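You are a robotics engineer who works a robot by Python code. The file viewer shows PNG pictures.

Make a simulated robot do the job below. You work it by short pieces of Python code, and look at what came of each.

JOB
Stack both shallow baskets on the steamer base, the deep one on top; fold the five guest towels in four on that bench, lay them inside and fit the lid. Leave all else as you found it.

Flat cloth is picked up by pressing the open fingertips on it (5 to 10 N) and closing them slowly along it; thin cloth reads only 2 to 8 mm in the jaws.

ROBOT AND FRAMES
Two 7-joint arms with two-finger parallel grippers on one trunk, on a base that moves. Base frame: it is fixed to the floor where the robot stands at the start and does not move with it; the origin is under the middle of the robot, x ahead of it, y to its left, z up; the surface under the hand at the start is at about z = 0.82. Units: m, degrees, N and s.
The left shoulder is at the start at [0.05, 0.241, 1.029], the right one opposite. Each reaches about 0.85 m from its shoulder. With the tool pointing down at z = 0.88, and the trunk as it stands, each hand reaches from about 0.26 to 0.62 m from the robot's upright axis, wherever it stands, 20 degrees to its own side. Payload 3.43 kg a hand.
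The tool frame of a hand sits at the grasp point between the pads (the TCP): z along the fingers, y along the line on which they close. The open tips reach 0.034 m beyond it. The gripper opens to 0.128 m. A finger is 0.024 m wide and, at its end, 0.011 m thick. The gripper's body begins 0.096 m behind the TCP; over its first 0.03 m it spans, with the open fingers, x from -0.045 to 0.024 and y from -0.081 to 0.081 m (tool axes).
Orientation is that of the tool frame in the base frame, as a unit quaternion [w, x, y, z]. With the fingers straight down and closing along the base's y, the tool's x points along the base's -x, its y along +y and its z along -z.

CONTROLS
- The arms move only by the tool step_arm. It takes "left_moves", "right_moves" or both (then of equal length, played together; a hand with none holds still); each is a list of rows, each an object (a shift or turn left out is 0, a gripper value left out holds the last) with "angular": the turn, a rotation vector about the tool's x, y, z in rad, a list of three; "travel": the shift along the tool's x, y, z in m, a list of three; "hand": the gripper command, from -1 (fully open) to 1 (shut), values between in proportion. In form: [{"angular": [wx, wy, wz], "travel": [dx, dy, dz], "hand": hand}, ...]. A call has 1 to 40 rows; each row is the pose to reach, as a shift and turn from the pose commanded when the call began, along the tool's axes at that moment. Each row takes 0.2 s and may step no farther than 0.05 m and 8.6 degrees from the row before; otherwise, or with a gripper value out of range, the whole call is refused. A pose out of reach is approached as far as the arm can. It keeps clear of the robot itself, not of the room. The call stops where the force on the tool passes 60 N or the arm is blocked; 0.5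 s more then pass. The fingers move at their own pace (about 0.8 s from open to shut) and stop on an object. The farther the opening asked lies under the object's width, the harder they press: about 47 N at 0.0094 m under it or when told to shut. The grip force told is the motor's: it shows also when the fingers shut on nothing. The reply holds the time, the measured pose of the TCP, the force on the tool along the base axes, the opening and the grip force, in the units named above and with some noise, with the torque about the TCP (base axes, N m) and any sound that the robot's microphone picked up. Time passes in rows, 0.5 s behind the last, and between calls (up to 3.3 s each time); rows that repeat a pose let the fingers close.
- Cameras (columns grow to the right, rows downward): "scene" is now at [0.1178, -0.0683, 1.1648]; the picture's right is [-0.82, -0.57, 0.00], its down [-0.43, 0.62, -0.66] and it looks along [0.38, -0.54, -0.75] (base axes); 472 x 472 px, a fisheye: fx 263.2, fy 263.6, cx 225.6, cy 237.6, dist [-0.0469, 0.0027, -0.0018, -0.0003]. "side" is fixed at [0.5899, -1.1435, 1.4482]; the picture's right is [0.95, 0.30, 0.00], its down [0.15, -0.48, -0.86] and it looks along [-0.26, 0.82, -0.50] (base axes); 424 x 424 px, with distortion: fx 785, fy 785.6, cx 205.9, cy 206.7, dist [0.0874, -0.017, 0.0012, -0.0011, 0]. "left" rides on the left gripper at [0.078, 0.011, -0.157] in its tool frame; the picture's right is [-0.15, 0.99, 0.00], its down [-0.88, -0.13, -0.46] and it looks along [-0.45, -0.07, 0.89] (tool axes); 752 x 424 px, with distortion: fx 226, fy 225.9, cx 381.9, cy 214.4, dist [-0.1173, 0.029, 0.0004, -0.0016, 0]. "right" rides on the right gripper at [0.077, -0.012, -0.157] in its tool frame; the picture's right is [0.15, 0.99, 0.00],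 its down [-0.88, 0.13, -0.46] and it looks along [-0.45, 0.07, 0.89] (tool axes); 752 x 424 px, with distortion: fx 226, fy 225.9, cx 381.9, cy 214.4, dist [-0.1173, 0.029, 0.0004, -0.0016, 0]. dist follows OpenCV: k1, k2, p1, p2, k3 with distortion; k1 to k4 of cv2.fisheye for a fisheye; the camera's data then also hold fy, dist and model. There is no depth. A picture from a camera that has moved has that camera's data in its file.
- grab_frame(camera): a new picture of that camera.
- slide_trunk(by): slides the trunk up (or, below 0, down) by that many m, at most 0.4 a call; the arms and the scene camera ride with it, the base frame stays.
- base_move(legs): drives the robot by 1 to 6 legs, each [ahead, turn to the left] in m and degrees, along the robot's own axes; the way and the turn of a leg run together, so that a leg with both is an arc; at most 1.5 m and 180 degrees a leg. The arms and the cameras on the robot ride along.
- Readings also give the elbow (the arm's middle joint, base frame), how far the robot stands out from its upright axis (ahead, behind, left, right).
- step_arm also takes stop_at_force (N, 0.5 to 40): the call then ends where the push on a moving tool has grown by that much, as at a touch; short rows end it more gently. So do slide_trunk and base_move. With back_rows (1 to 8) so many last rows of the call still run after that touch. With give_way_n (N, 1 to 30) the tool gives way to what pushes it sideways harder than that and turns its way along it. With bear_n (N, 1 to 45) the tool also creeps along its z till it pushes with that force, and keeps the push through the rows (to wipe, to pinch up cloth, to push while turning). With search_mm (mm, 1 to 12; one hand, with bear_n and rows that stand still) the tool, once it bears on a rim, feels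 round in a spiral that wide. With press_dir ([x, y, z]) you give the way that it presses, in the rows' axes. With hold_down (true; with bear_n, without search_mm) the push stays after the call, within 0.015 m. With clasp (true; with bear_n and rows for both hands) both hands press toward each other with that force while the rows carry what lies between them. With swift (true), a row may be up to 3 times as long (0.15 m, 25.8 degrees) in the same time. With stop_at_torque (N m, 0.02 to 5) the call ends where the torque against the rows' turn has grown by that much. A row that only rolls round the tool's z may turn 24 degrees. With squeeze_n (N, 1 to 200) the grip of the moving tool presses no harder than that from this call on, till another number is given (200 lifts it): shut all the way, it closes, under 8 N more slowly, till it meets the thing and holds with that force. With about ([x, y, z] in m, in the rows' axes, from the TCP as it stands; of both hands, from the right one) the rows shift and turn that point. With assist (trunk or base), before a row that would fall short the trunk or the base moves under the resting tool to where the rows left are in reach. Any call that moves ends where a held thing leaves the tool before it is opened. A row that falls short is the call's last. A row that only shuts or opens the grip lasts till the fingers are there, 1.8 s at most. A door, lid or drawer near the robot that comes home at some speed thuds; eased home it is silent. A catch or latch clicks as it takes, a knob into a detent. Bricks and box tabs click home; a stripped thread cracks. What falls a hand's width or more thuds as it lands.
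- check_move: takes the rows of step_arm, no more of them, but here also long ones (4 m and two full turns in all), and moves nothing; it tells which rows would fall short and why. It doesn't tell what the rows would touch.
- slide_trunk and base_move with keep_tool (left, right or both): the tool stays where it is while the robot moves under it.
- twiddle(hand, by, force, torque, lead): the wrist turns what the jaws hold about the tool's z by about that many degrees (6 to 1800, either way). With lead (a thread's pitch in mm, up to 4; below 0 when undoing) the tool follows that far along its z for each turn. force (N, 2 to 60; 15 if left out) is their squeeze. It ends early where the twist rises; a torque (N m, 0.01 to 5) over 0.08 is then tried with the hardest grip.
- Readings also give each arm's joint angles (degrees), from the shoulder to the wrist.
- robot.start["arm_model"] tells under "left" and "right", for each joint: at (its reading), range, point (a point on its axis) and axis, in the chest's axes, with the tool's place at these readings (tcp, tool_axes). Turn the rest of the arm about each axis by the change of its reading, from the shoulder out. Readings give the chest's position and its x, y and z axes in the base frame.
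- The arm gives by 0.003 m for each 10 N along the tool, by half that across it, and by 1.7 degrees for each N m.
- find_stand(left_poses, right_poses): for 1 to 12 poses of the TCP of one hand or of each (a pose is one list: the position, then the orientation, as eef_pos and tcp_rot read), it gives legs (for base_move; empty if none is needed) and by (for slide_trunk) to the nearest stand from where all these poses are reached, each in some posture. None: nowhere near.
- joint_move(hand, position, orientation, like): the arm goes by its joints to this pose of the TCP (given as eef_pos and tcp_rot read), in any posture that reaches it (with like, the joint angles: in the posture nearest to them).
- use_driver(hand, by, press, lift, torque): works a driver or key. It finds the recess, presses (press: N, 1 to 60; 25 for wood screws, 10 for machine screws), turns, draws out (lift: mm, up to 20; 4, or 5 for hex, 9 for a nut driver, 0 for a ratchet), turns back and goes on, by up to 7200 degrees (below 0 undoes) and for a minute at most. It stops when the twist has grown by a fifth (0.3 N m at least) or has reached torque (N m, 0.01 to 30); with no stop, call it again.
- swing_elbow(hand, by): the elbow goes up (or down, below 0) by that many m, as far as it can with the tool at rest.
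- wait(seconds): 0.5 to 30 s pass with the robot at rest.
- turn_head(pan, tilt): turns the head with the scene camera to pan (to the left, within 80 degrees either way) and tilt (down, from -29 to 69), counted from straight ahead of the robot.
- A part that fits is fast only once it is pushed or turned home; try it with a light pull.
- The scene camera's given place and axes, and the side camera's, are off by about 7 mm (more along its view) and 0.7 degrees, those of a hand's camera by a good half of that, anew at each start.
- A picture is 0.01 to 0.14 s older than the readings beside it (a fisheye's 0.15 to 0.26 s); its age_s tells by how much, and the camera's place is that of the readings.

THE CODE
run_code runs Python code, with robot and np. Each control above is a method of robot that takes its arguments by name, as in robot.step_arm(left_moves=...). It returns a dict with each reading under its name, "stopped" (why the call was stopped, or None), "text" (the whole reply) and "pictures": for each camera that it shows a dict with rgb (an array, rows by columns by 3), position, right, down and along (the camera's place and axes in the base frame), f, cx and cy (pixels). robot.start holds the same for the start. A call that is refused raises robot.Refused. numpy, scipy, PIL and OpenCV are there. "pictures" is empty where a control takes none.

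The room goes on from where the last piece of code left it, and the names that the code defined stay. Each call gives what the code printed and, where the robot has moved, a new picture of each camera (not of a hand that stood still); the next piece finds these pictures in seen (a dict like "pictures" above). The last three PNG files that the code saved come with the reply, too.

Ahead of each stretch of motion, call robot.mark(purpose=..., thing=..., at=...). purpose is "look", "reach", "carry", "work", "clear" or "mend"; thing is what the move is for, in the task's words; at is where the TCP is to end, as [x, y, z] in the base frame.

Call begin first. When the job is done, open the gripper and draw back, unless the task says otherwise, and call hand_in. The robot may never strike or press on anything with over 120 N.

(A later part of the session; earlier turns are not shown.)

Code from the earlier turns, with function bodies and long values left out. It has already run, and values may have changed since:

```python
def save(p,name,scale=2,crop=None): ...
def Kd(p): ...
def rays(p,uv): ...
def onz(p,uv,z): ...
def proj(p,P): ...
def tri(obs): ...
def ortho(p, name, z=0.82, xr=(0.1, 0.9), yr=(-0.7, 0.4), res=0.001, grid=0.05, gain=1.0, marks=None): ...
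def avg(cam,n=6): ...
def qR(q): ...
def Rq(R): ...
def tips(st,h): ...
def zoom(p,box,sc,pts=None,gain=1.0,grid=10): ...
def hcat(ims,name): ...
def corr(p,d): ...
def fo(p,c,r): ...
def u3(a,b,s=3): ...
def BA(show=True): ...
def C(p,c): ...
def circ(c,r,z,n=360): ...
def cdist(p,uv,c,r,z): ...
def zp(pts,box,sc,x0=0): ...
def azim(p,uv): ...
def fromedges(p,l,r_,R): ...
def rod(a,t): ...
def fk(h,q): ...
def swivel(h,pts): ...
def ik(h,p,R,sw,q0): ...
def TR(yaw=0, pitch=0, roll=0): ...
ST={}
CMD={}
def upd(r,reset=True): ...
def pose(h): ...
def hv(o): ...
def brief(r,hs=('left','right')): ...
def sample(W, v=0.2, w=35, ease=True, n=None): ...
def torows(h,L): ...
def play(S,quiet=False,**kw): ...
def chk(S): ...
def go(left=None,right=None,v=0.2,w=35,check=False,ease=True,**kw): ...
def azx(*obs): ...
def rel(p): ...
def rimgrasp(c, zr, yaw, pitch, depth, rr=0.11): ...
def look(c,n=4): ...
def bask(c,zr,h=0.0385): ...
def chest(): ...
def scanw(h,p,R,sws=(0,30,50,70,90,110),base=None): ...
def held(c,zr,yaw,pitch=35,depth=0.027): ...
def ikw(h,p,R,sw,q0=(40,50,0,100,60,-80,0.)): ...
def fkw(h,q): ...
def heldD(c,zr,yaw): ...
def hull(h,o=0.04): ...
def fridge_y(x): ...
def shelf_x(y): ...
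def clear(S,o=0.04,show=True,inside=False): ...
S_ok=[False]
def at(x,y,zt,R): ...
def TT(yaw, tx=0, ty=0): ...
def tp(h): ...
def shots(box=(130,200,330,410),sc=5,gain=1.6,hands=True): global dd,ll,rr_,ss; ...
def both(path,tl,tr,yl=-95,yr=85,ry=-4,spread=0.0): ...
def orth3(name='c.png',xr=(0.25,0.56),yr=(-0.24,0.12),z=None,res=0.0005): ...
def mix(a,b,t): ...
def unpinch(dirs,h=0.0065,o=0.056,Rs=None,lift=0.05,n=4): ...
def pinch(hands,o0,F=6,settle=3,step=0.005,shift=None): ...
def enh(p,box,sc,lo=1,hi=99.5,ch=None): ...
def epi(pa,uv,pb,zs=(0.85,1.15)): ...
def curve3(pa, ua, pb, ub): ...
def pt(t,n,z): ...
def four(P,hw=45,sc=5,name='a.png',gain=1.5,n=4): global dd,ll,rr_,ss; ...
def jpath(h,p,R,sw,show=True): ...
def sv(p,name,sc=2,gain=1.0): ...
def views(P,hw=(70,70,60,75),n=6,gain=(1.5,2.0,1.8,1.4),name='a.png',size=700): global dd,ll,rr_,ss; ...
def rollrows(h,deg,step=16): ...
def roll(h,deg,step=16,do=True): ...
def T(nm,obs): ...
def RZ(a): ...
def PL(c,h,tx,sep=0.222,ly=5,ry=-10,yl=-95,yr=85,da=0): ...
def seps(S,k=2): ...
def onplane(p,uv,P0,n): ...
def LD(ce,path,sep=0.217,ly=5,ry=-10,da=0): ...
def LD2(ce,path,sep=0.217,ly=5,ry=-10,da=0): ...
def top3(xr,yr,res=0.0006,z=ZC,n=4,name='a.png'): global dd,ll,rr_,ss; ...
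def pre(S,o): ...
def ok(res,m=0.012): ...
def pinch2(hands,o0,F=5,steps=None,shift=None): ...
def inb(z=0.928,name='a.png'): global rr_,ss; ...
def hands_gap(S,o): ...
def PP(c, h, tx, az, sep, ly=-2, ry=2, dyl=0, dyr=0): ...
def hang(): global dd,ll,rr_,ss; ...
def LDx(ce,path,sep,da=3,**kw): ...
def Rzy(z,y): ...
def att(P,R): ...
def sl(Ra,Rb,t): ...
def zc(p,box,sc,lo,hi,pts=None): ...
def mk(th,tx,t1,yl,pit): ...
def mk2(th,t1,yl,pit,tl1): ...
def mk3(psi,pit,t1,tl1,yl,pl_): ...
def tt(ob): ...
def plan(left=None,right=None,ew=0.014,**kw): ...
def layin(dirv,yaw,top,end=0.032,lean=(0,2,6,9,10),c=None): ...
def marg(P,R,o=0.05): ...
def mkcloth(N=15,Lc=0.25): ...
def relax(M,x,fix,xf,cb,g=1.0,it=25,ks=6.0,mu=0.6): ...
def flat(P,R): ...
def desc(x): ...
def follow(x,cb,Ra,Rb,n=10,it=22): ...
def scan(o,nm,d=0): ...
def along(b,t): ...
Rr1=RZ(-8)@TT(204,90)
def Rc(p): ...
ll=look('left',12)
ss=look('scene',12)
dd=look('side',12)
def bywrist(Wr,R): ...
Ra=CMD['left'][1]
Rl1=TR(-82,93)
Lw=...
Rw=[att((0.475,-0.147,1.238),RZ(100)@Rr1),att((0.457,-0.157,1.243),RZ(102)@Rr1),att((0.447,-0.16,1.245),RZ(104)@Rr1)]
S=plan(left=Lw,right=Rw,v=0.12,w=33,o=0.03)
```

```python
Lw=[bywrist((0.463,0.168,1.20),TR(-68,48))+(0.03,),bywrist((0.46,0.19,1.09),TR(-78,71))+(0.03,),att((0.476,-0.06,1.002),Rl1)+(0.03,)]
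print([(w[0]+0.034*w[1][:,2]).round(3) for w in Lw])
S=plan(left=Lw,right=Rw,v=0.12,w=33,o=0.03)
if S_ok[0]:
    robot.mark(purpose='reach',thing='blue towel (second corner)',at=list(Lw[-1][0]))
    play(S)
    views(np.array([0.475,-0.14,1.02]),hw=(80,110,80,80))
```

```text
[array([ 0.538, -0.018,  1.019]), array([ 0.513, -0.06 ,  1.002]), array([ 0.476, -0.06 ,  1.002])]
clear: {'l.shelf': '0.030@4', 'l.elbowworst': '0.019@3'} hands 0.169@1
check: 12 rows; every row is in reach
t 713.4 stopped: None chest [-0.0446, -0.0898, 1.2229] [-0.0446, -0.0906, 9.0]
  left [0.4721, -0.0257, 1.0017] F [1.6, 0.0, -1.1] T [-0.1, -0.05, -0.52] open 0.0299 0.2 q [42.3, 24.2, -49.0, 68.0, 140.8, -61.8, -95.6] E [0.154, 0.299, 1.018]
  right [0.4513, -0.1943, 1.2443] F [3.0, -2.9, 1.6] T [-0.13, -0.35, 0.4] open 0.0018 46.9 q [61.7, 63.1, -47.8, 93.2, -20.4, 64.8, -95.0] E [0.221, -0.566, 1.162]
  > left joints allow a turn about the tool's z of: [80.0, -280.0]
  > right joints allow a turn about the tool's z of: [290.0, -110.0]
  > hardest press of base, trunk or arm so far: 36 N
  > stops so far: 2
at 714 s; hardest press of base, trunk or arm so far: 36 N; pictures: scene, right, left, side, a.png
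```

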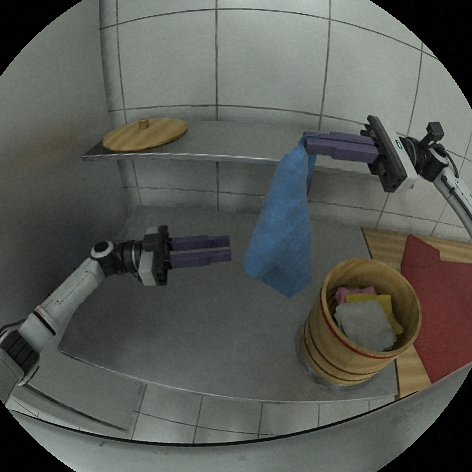

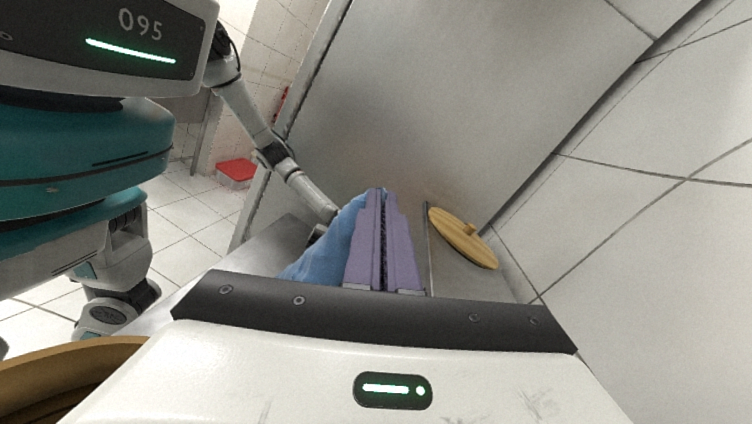

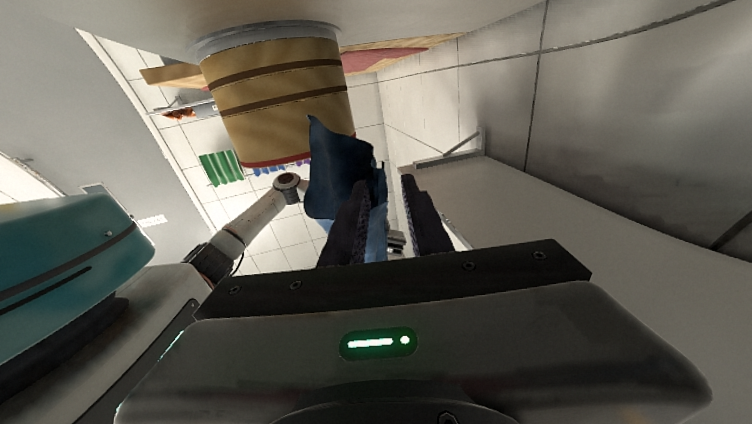

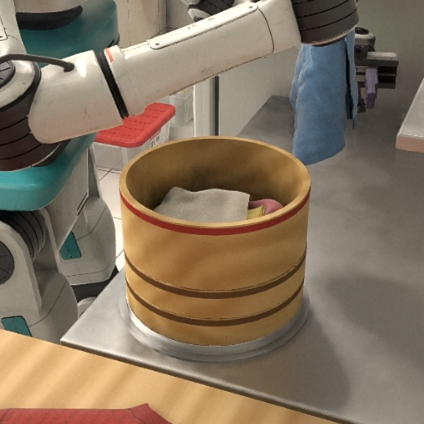

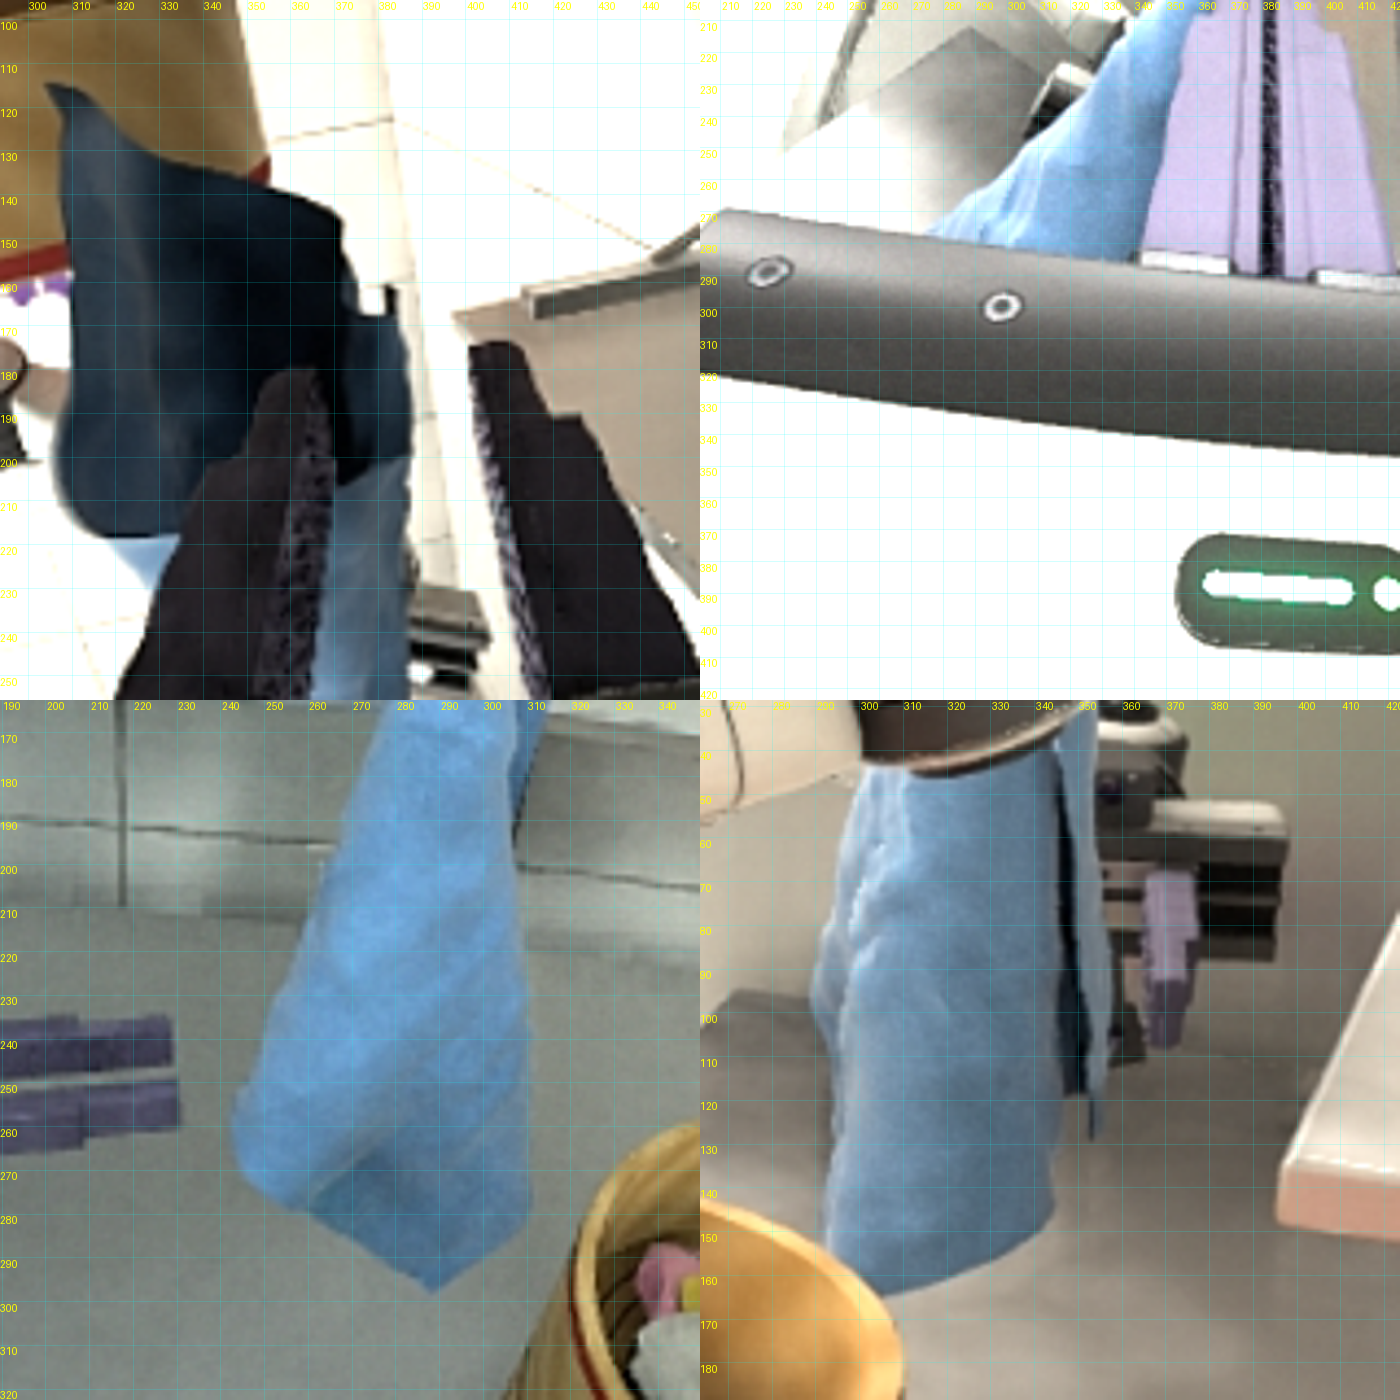

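```python
ll=look('left',24); dd=look('side',12); ss=look('scene',8)
hcat([zc(ll,(340,130,410,265),11,0,75),zc(dd,(330,30,375,150),12,10,150)],'a.png')
zc(ll,(295,105,410,265),8,0,110).save('b.png')
```

```text
at 714 s; hardest press of base, trunk or arm so far: 36 N; pictures: a.png, b.png
```

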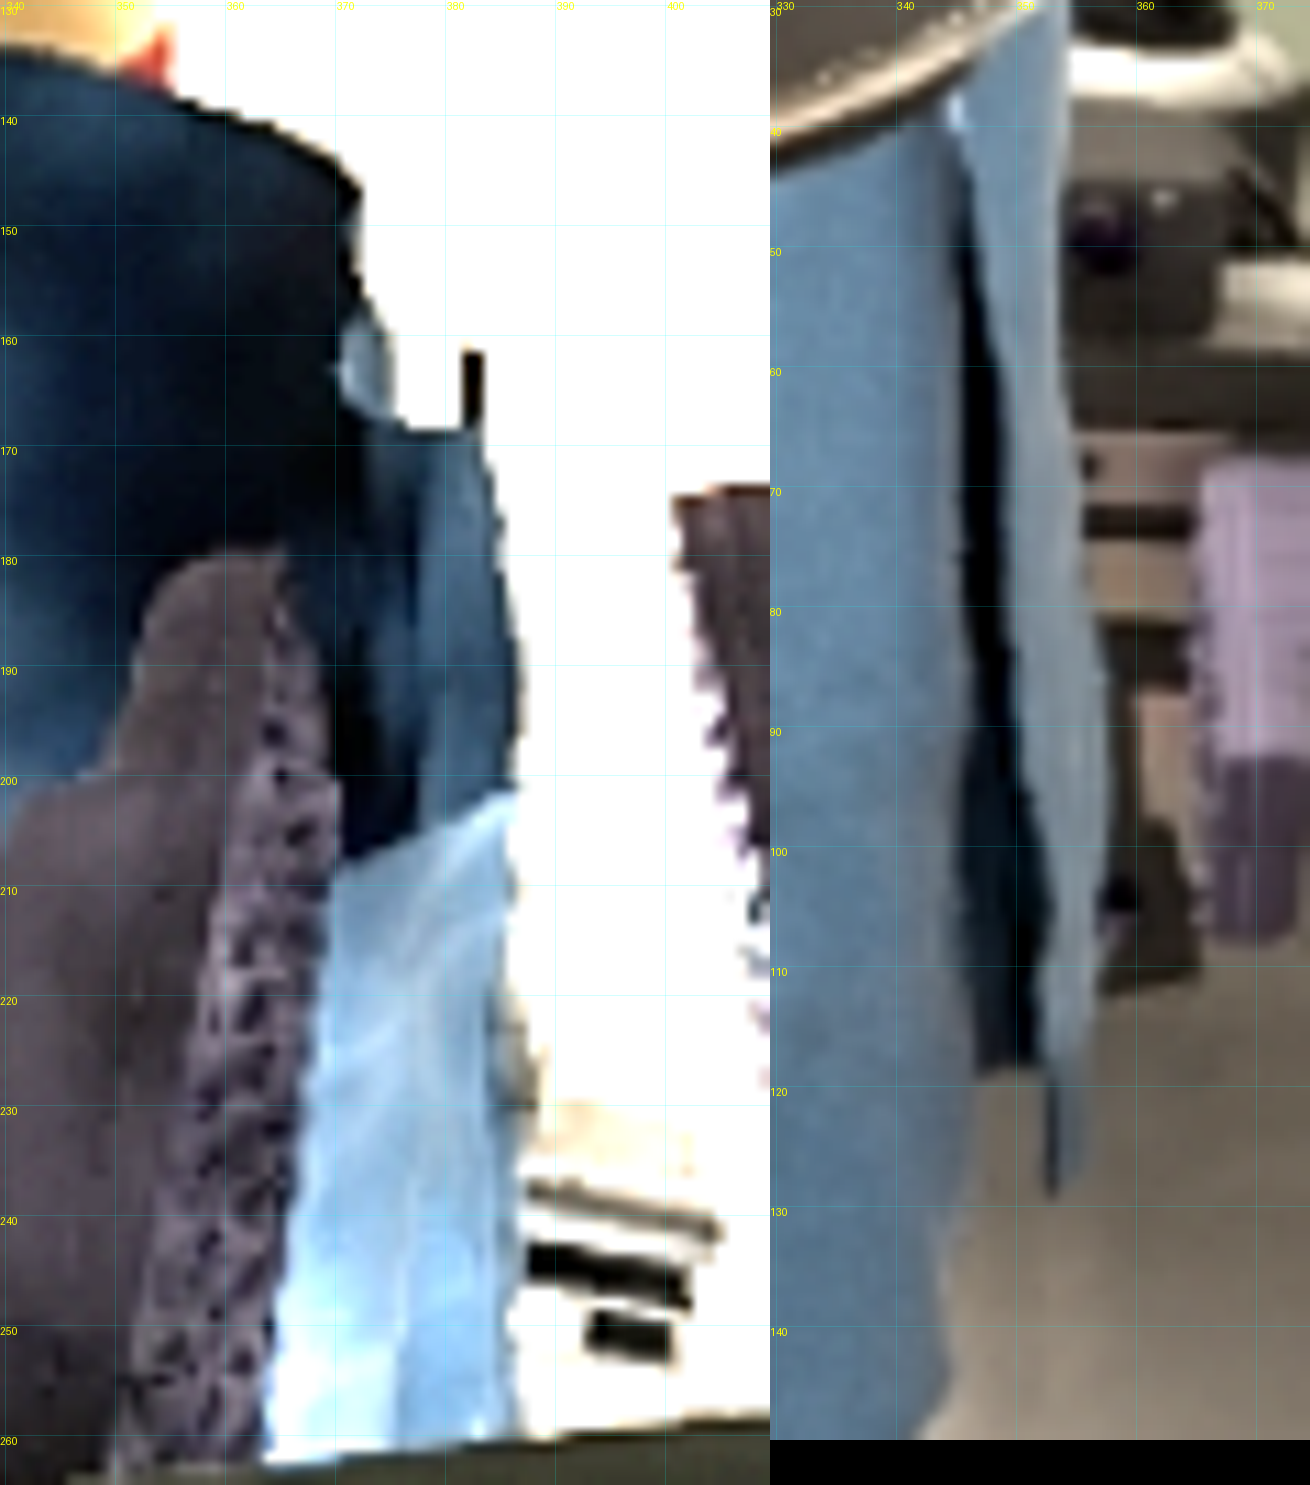

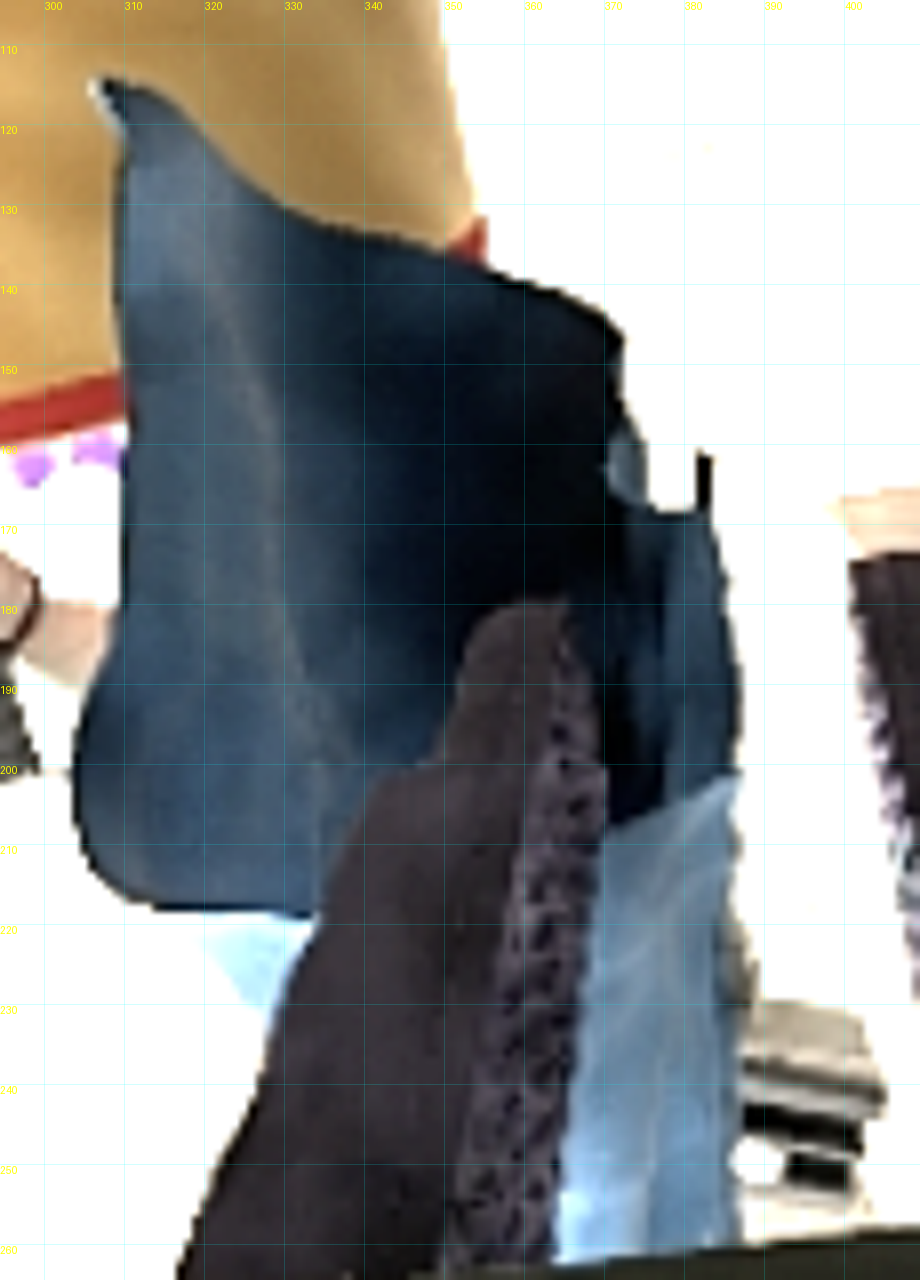

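```python
pB=T('Btip',[(ll,(382.5,161)),(dd,(353.5,129))])
T('Ufold',[(ll,(377,168.5)),(dd,(349.5,118.5))])
T('Ufold in',[(ll,(371,165)),(dd,(346.5,119))])
T('front fold',[(ll,(372,146)),(dd,(344.5,146))])
T('front fold2',[(ll,(362,140)),(dd,(335,154)),(ss,(311,282))])
T('diag',[(ll,(307,114.5)),(ss,(289,298))])
T('D',[(ll,(386.5,201)),(dd,(357.5,88))])
T('Dfold',[(ll,(306,212)),(ss,(244,268))])
top_dd=[(353,129),(352,115),(353,104),(350,90),(349,65),(345.5,45)]
for uv in top_dd: 
    print(uv,[onplane(dd,uv,np.array([0,y,0]),np.array([0,1.,0]))[0].round(3).tolist() for y in (-0.17,-0.19)] if False else '')
print(tp('right'),CMD['right'][1].round(2))
```

```text
Btip [ 0.4946 -0.2031  1.0209] [0.0001 0.0001] | ll [382.4 161. ] rr [312.1 376.5] ss [300.2 237.6] dd [353.7 129. ]
Ufold [ 0.4823 -0.1592  1.0157] [0.0011 0.0011] | ll [377.7 168.1] rr [313.6 343.1] ss [279.6 242.7] dd [348.8 118.1]
Ufold in [ 0.4732 -0.1149  0.995 ] [0.0014 0.0014] | ll [372.  164.2] rr [312.9 322.3] ss [257.  252.3] dd [345.7 118.4]
front fold [ 0.4841 -0.2038  0.9957] [0.0011 0.0011] | ll [372.7 145.7] rr [296.8 381.5] ss [298.9 250. ] dd [343.7 145.8]
front fold2 [ 0.4584 -0.2216  0.9779] [0.016  0.0205 0.0363] | ll [352.4 134.7] rr [267.2 393.1] ss [307.  265.1] dd [320.9 161.3]
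diag [ 0.4061 -0.186   0.9352] [0.0013 0.0013] | ll [306. 114.] rr [237.9 362. ] ss [289.1 297.4] dd [286.2 172.5]
D [ 0.4824 -0.0991  1.0355] [0.0013 0.0013] | ll [387.6 200.9] rr [331.8 303.2] ss [250.5 233.9] dd [356.6  87.9]
Dfold [ 0.3971 -0.0883  1.0261] [0.0041 0.0041] | ll [309.6 213.7] rr [284.1 275.9] ss [244.1 270.4] dd [297.4  85.3]
(353, 129) 
(352, 115) 
(353, 104) 
(350, 90) 
(349, 65) 
(345.5, 45) 
[ 0.44785056 -0.16047559  1.24419748] [[-0.4   0.91 -0.1 ]
 [-0.04  0.1   0.99]
 [ 0.91  0.41 -0.  ]]
at 714 s; hardest press of base, trunk or arm so far: 36 N; pictures: none, as the robot has not moved
```

```python
tpR=tp('right'); Rr_now=CMD['right'][1]
rim=np.array([(0.4946,-0.203,1.021),(0.482,-0.159,1.016),(0.484,-0.204,0.996),(0.465,-0.225,0.98),(0.435,-0.215,0.96),(0.406,-0.186,0.935),(0.40,-0.14,0.98),(0.397,-0.088,1.02),(0.42,-0.075,1.025),(0.45,-0.085,1.03),(0.482,-0.099,1.035)])
cone=np.vstack([tpR+(rim-tpR)*t for t in np.linspace(0.2,1,9)]); coneL=(cone-CMD['right'][0])@Rr_now
from scipy.spatial.distance import cdist
def towelgap(S):
    out=[]
    for (pl,Rl,_),(pr,Rr,_) in zip(S['left'],S['right']):
        H,_n=hull('left',0.03); out.append(cdist(pl+H@Rl.T,pr+coneL@Rr.T).min())
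    return np.round(out,3)
Rw=[att((0.515,-0.205,1.243),RZ(68)@Rr1),att((0.54,-0.175,1.241),RZ(32)@Rr1),att((0.54,-0.115,1.24),RZ(-5)@Rr1)]
Rg=TR(-20,88)
Lw=[bywrist((0.355,0.175,1.0),TR(-66,91))+(0.03,),bywrist((0.255,0.08,1.01),TR(-43,89))+(0.03,),att((0.44,-0.122,1.005),Rg)+(0.03,)]
print([(w[0]+0.034*w[1][:,2]).round(3) for w in Lw])
S=plan(left=Lw,right=Rw,v=0.13,w=33,o=0.03); print(towelgap(S))
pr,Rr=Rw[-1]; print('B then',(pr+coneL[-11]@Rr.T).round(3),'U',(pr+coneL[-10]@Rr.T).round(3))
```

```text
[array([ 0.465, -0.072,  1.005]), array([ 0.452, -0.104,  1.005]), array([ 0.44 , -0.122,  1.005])]
clear: {'l.elbowworst': '-0.012@8'} hands 0.129@16
check: 18 rows; every row is in reach
TOO NEAR {('left', 'elbowworst'): (np.float64(-0.011559570651464068), 8)}
NOT OK
ELBOW margin too small (np.float64(-0.011559570651464068), 8)
[0.025 0.029 0.038 0.048 0.055 0.063 0.072 0.081 0.085 0.082 0.079 0.073
 0.066 0.059 0.051 0.043 0.035 0.033]
B then [ 0.484 -0.146  1.016] U [ 0.53  -0.148  1.011]
at 714 s; hardest press of base, trunk or arm so far: 36 N; pictures: scene, side
```

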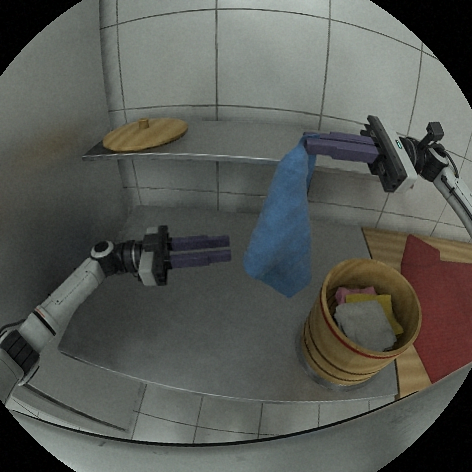

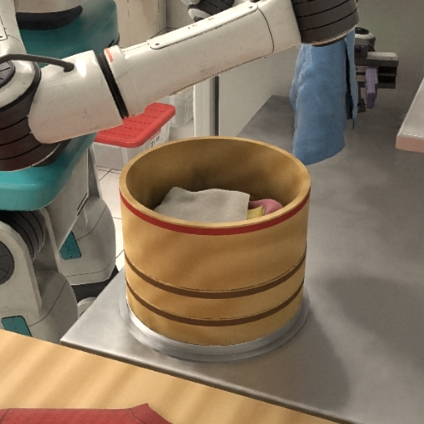

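```python
Rg=TR(-26,88)
Lw=[bywrist((0.378,0.145,1.0),TR(-68,91))+(0.03,),bywrist((0.285,0.045,1.01),TR(-47,89))+(0.03,),att((0.445,-0.122,1.005),Rg)+(0.03,)]
print([(w[0]+0.034*w[1][:,2]).round(3) for w in Lw])
Rw=[att((0.517,-0.21,1.243),RZ(68)@Rr1),att((0.543,-0.18,1.241),RZ(32)@Rr1),att((0.542,-0.115,1.24),RZ(-5)@Rr1)]
S=plan(left=Lw,right=Rw,v=0.13,w=33,o=0.03); g_=towelgap(S); print(g_)
if S_ok[0] and g_.min()>0.015:
    robot.mark(purpose='reach',thing='blue towel (second corner)',at=list(Lw[-1][0]))
    k=12
    play({h:L[:k] for h,L in S.items()})
    Srest={h:L[k:] for h,L in S.items()}
    E=np.array(ST['right_elbow']); print('elbow',E)
    if E[2]>1.17:
        play(Srest); Srest=None
        views(np.array([0.49,-0.14,1.02]),hw=(80,110,80,80))
```

```text
[array([ 0.479, -0.105,  1.005]), array([ 0.469, -0.152,  1.005]), array([ 0.445, -0.122,  1.005])]
clear: {'l.elbowworst': '0.016@6'} hands 0.126@16
check: 18 rows; every row is in reach
[0.024 0.02  0.024 0.028 0.029 0.031 0.038 0.048 0.041 0.041 0.034 0.033
 0.035 0.031 0.03  0.031 0.029 0.029]
t 718.4 stopped: None chest [-0.0446, -0.0898, 1.2232] [-0.0446, -0.0905, 9.0]
  left [0.4453, -0.1278, 1.0068] F [-1.2, 1.7, -2.2] T [-0.21, -0.22, -0.28] open 0.0299 0.0 q [51.3, 28.3, -87.3, 107.2, 134.5, 25.9, -80.2] E [0.168, 0.317, 1.047]
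  right [0.5128, -0.1903, 1.2398] F [0.1, -4.5, 0.0] T [-0.02, -0.25, 0.87] open 0.0018 46.5 q [112.0, 64.6, -109.6, 137.7, 3.0, -57.9, -106.6] E [0.221, -0.569, 1.273]
  > left joints allow a turn about the tool's z of: [140.0, -290.0]
  > right joints allow a turn about the tool's z of: [360.0, -90.0]
  > hardest press of base, trunk or arm so far: 36 N
  > stops so far: 2
elbow [ 0.221 -0.569  1.273]
t 720.2 stopped: None chest [-0.0446, -0.0901, 1.2233] [-0.0446, -0.0906, 9.0]
  left [0.4156, -0.1073, 1.0078] F [-0.8, 1.4, -2.7] T [-0.01, -0.42, -0.32] open 0.0299 0.1 q [46.3, 24.0, -91.3, 117.2, 138.7, 58.6, -92.6] E [0.161, 0.294, 1.022]
  right [0.5099, -0.1079, 1.2391] F [-0.5, -5.8, -0.3] T [-0.01, -0.38, 1.28] open 0.0018 47.2 q [115.3, 13.3, -110.2, 115.8, 28.3, -113.9, -89.4] E [0.325, -0.332, 1.348]
  > left joints allow a turn about the tool's z of: [130.0, -160.0]
  > right joints allow a turn about the tool's z of: [260.0, -110.0]
  > hardest press of base, trunk or arm so far: 36 N
  > stops so far: 2
at 721 s; hardest press of base, trunk or arm so far: 36 N; pictures: scene, right, left, side, a.png
```

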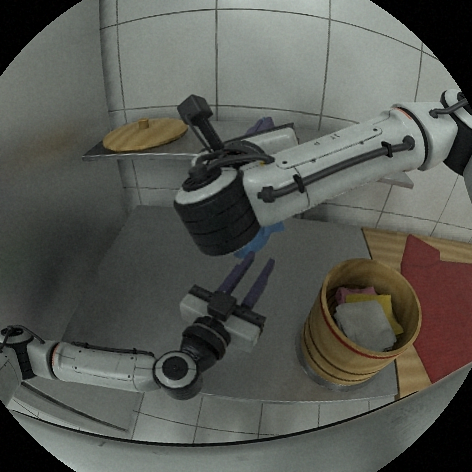

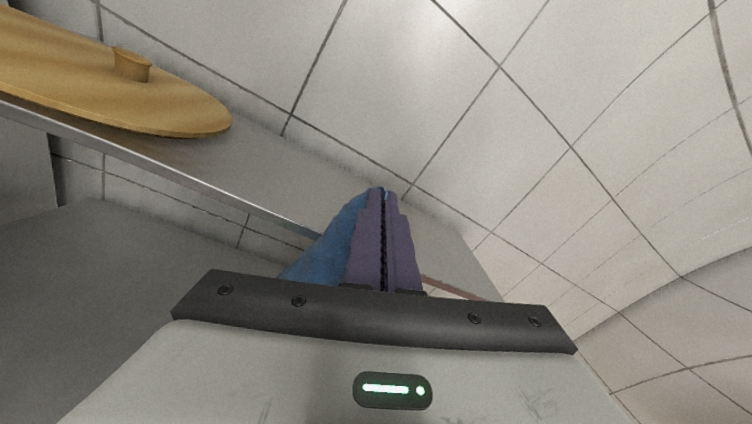

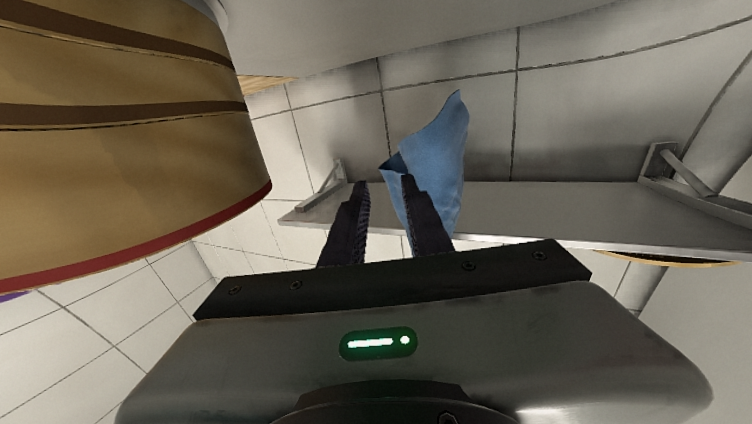

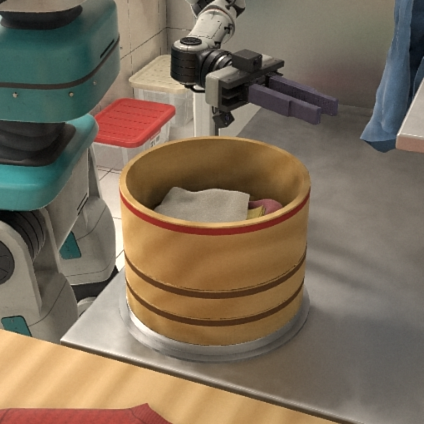

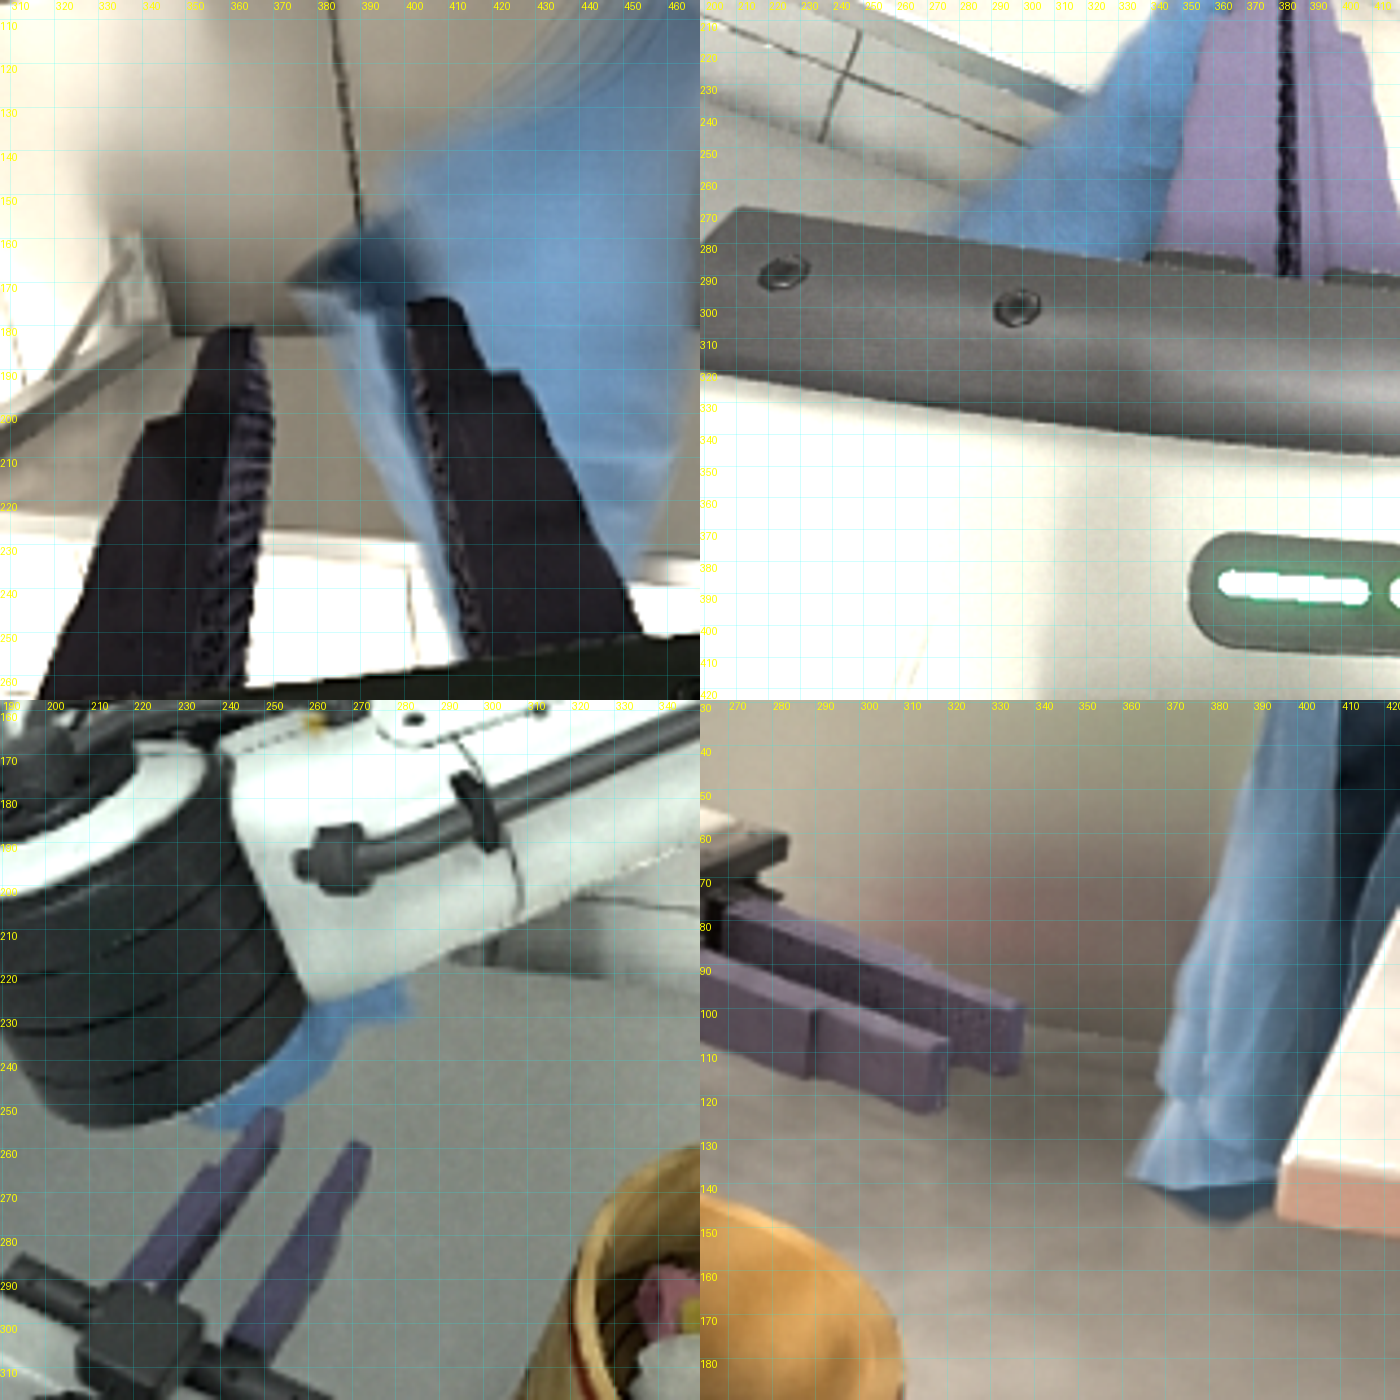

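```python
ims=[];ims2=[]
for k in range(4):
    ll=look('left',2); dd=look('side',2); ims.append(zc(ll,(360,130,440,230),6,10,160)); ims2.append(zc(dd,(350,70,424,155),6,20,160))
hcat(ims,'a.png'); hcat(ims2,'b.png')
```

```text
at 723 s; hardest press of base, trunk or arm so far: 36 N; pictures: a.png, b.png
```

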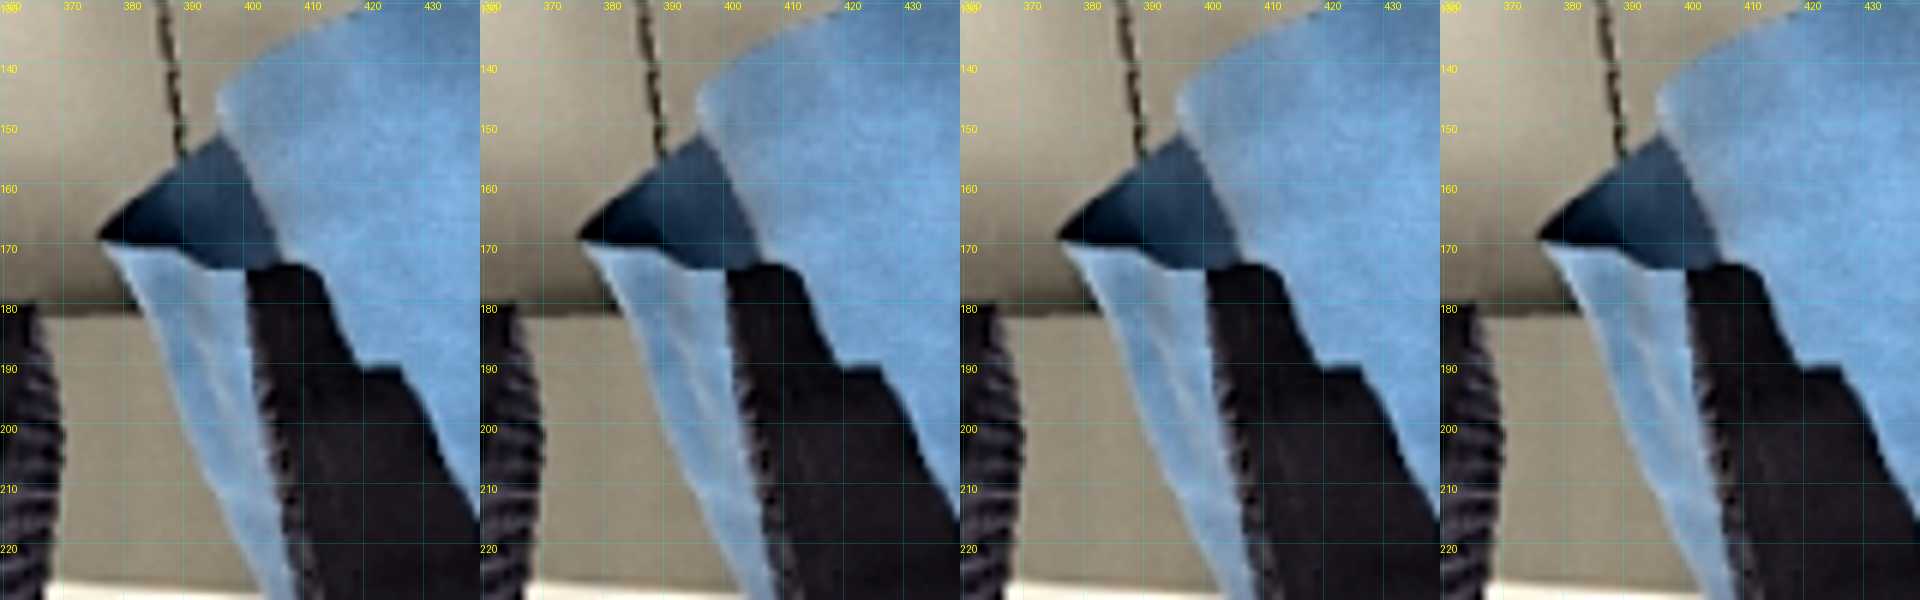

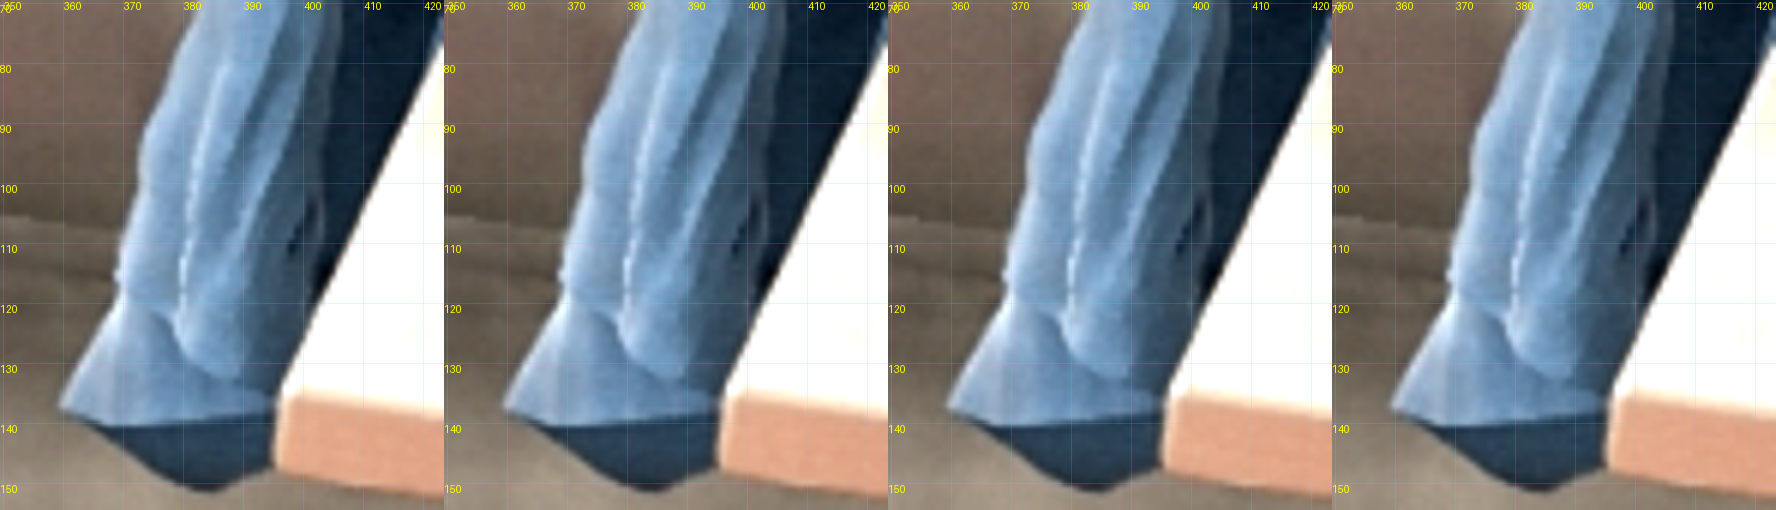

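```python
ll=look('left',12); dd=look('side',12); ss=look('scene',14)
hcat([zc(dd,(350,20,424,155),10,30,150),zc(ss,(222,212,295,265),15,30,130)],'a.png')
zc(ll,(365,80,480,265),7,20,160).save('b.png')
U_=T('U',[(ll,(375,169)),(dd,(388,132)),(ss,(281.5,230))])
T('U2',[(ll,(389,171)),(dd,(380,126))])
T('U3',[(ll,(394,174)),(dd,(377,122))])
T('front',[(ll,(395.5,146)),(dd,(380,139.5))])
T('front b',[(ll,(395.5,146)),(dd,(365,140))])
print(tp('left'),tp('right'))
```

```text
U [ 0.533  -0.1732  1.0088] [0.0053 0.0033 0.0043] | ll [378.4 167. ] rr [330.2 345.9] ss [283.4 229.4] dd [385.5 131.5]
U2 [ 0.5239 -0.1548  1.0098] [0.0021 0.0021] | ll [388.2 169.5] rr [318.3 350.3] ss [275.5 231.4] dd [380.2 124.4]
U3 [ 0.5187 -0.1461  1.0117] [0.0026 0.0026] | ll [393.  172.1] rr [312.6 352.7] ss [271.8 232.1] dd [377.1 120. ]
front [ 0.5252 -0.1416  0.9816] [0. 0.] | ll [395.5 146. ] rr [301.4 357.3] ss [267.9 240.4] dd [380.  139.4]
front b [ 0.5047 -0.1332  0.9764] [0.002 0.002] | ll [394.5 144.4] rr [292.8 373.6] ss [264.3 248.4] dd [365.3 138.6]
[ 0.44614621 -0.12219216  1.00672628] [ 0.54303156 -0.11553494  1.23901258]
at 723 s; hardest press of base, trunk or arm so far: 36 N; pictures: a.png, b.png
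```

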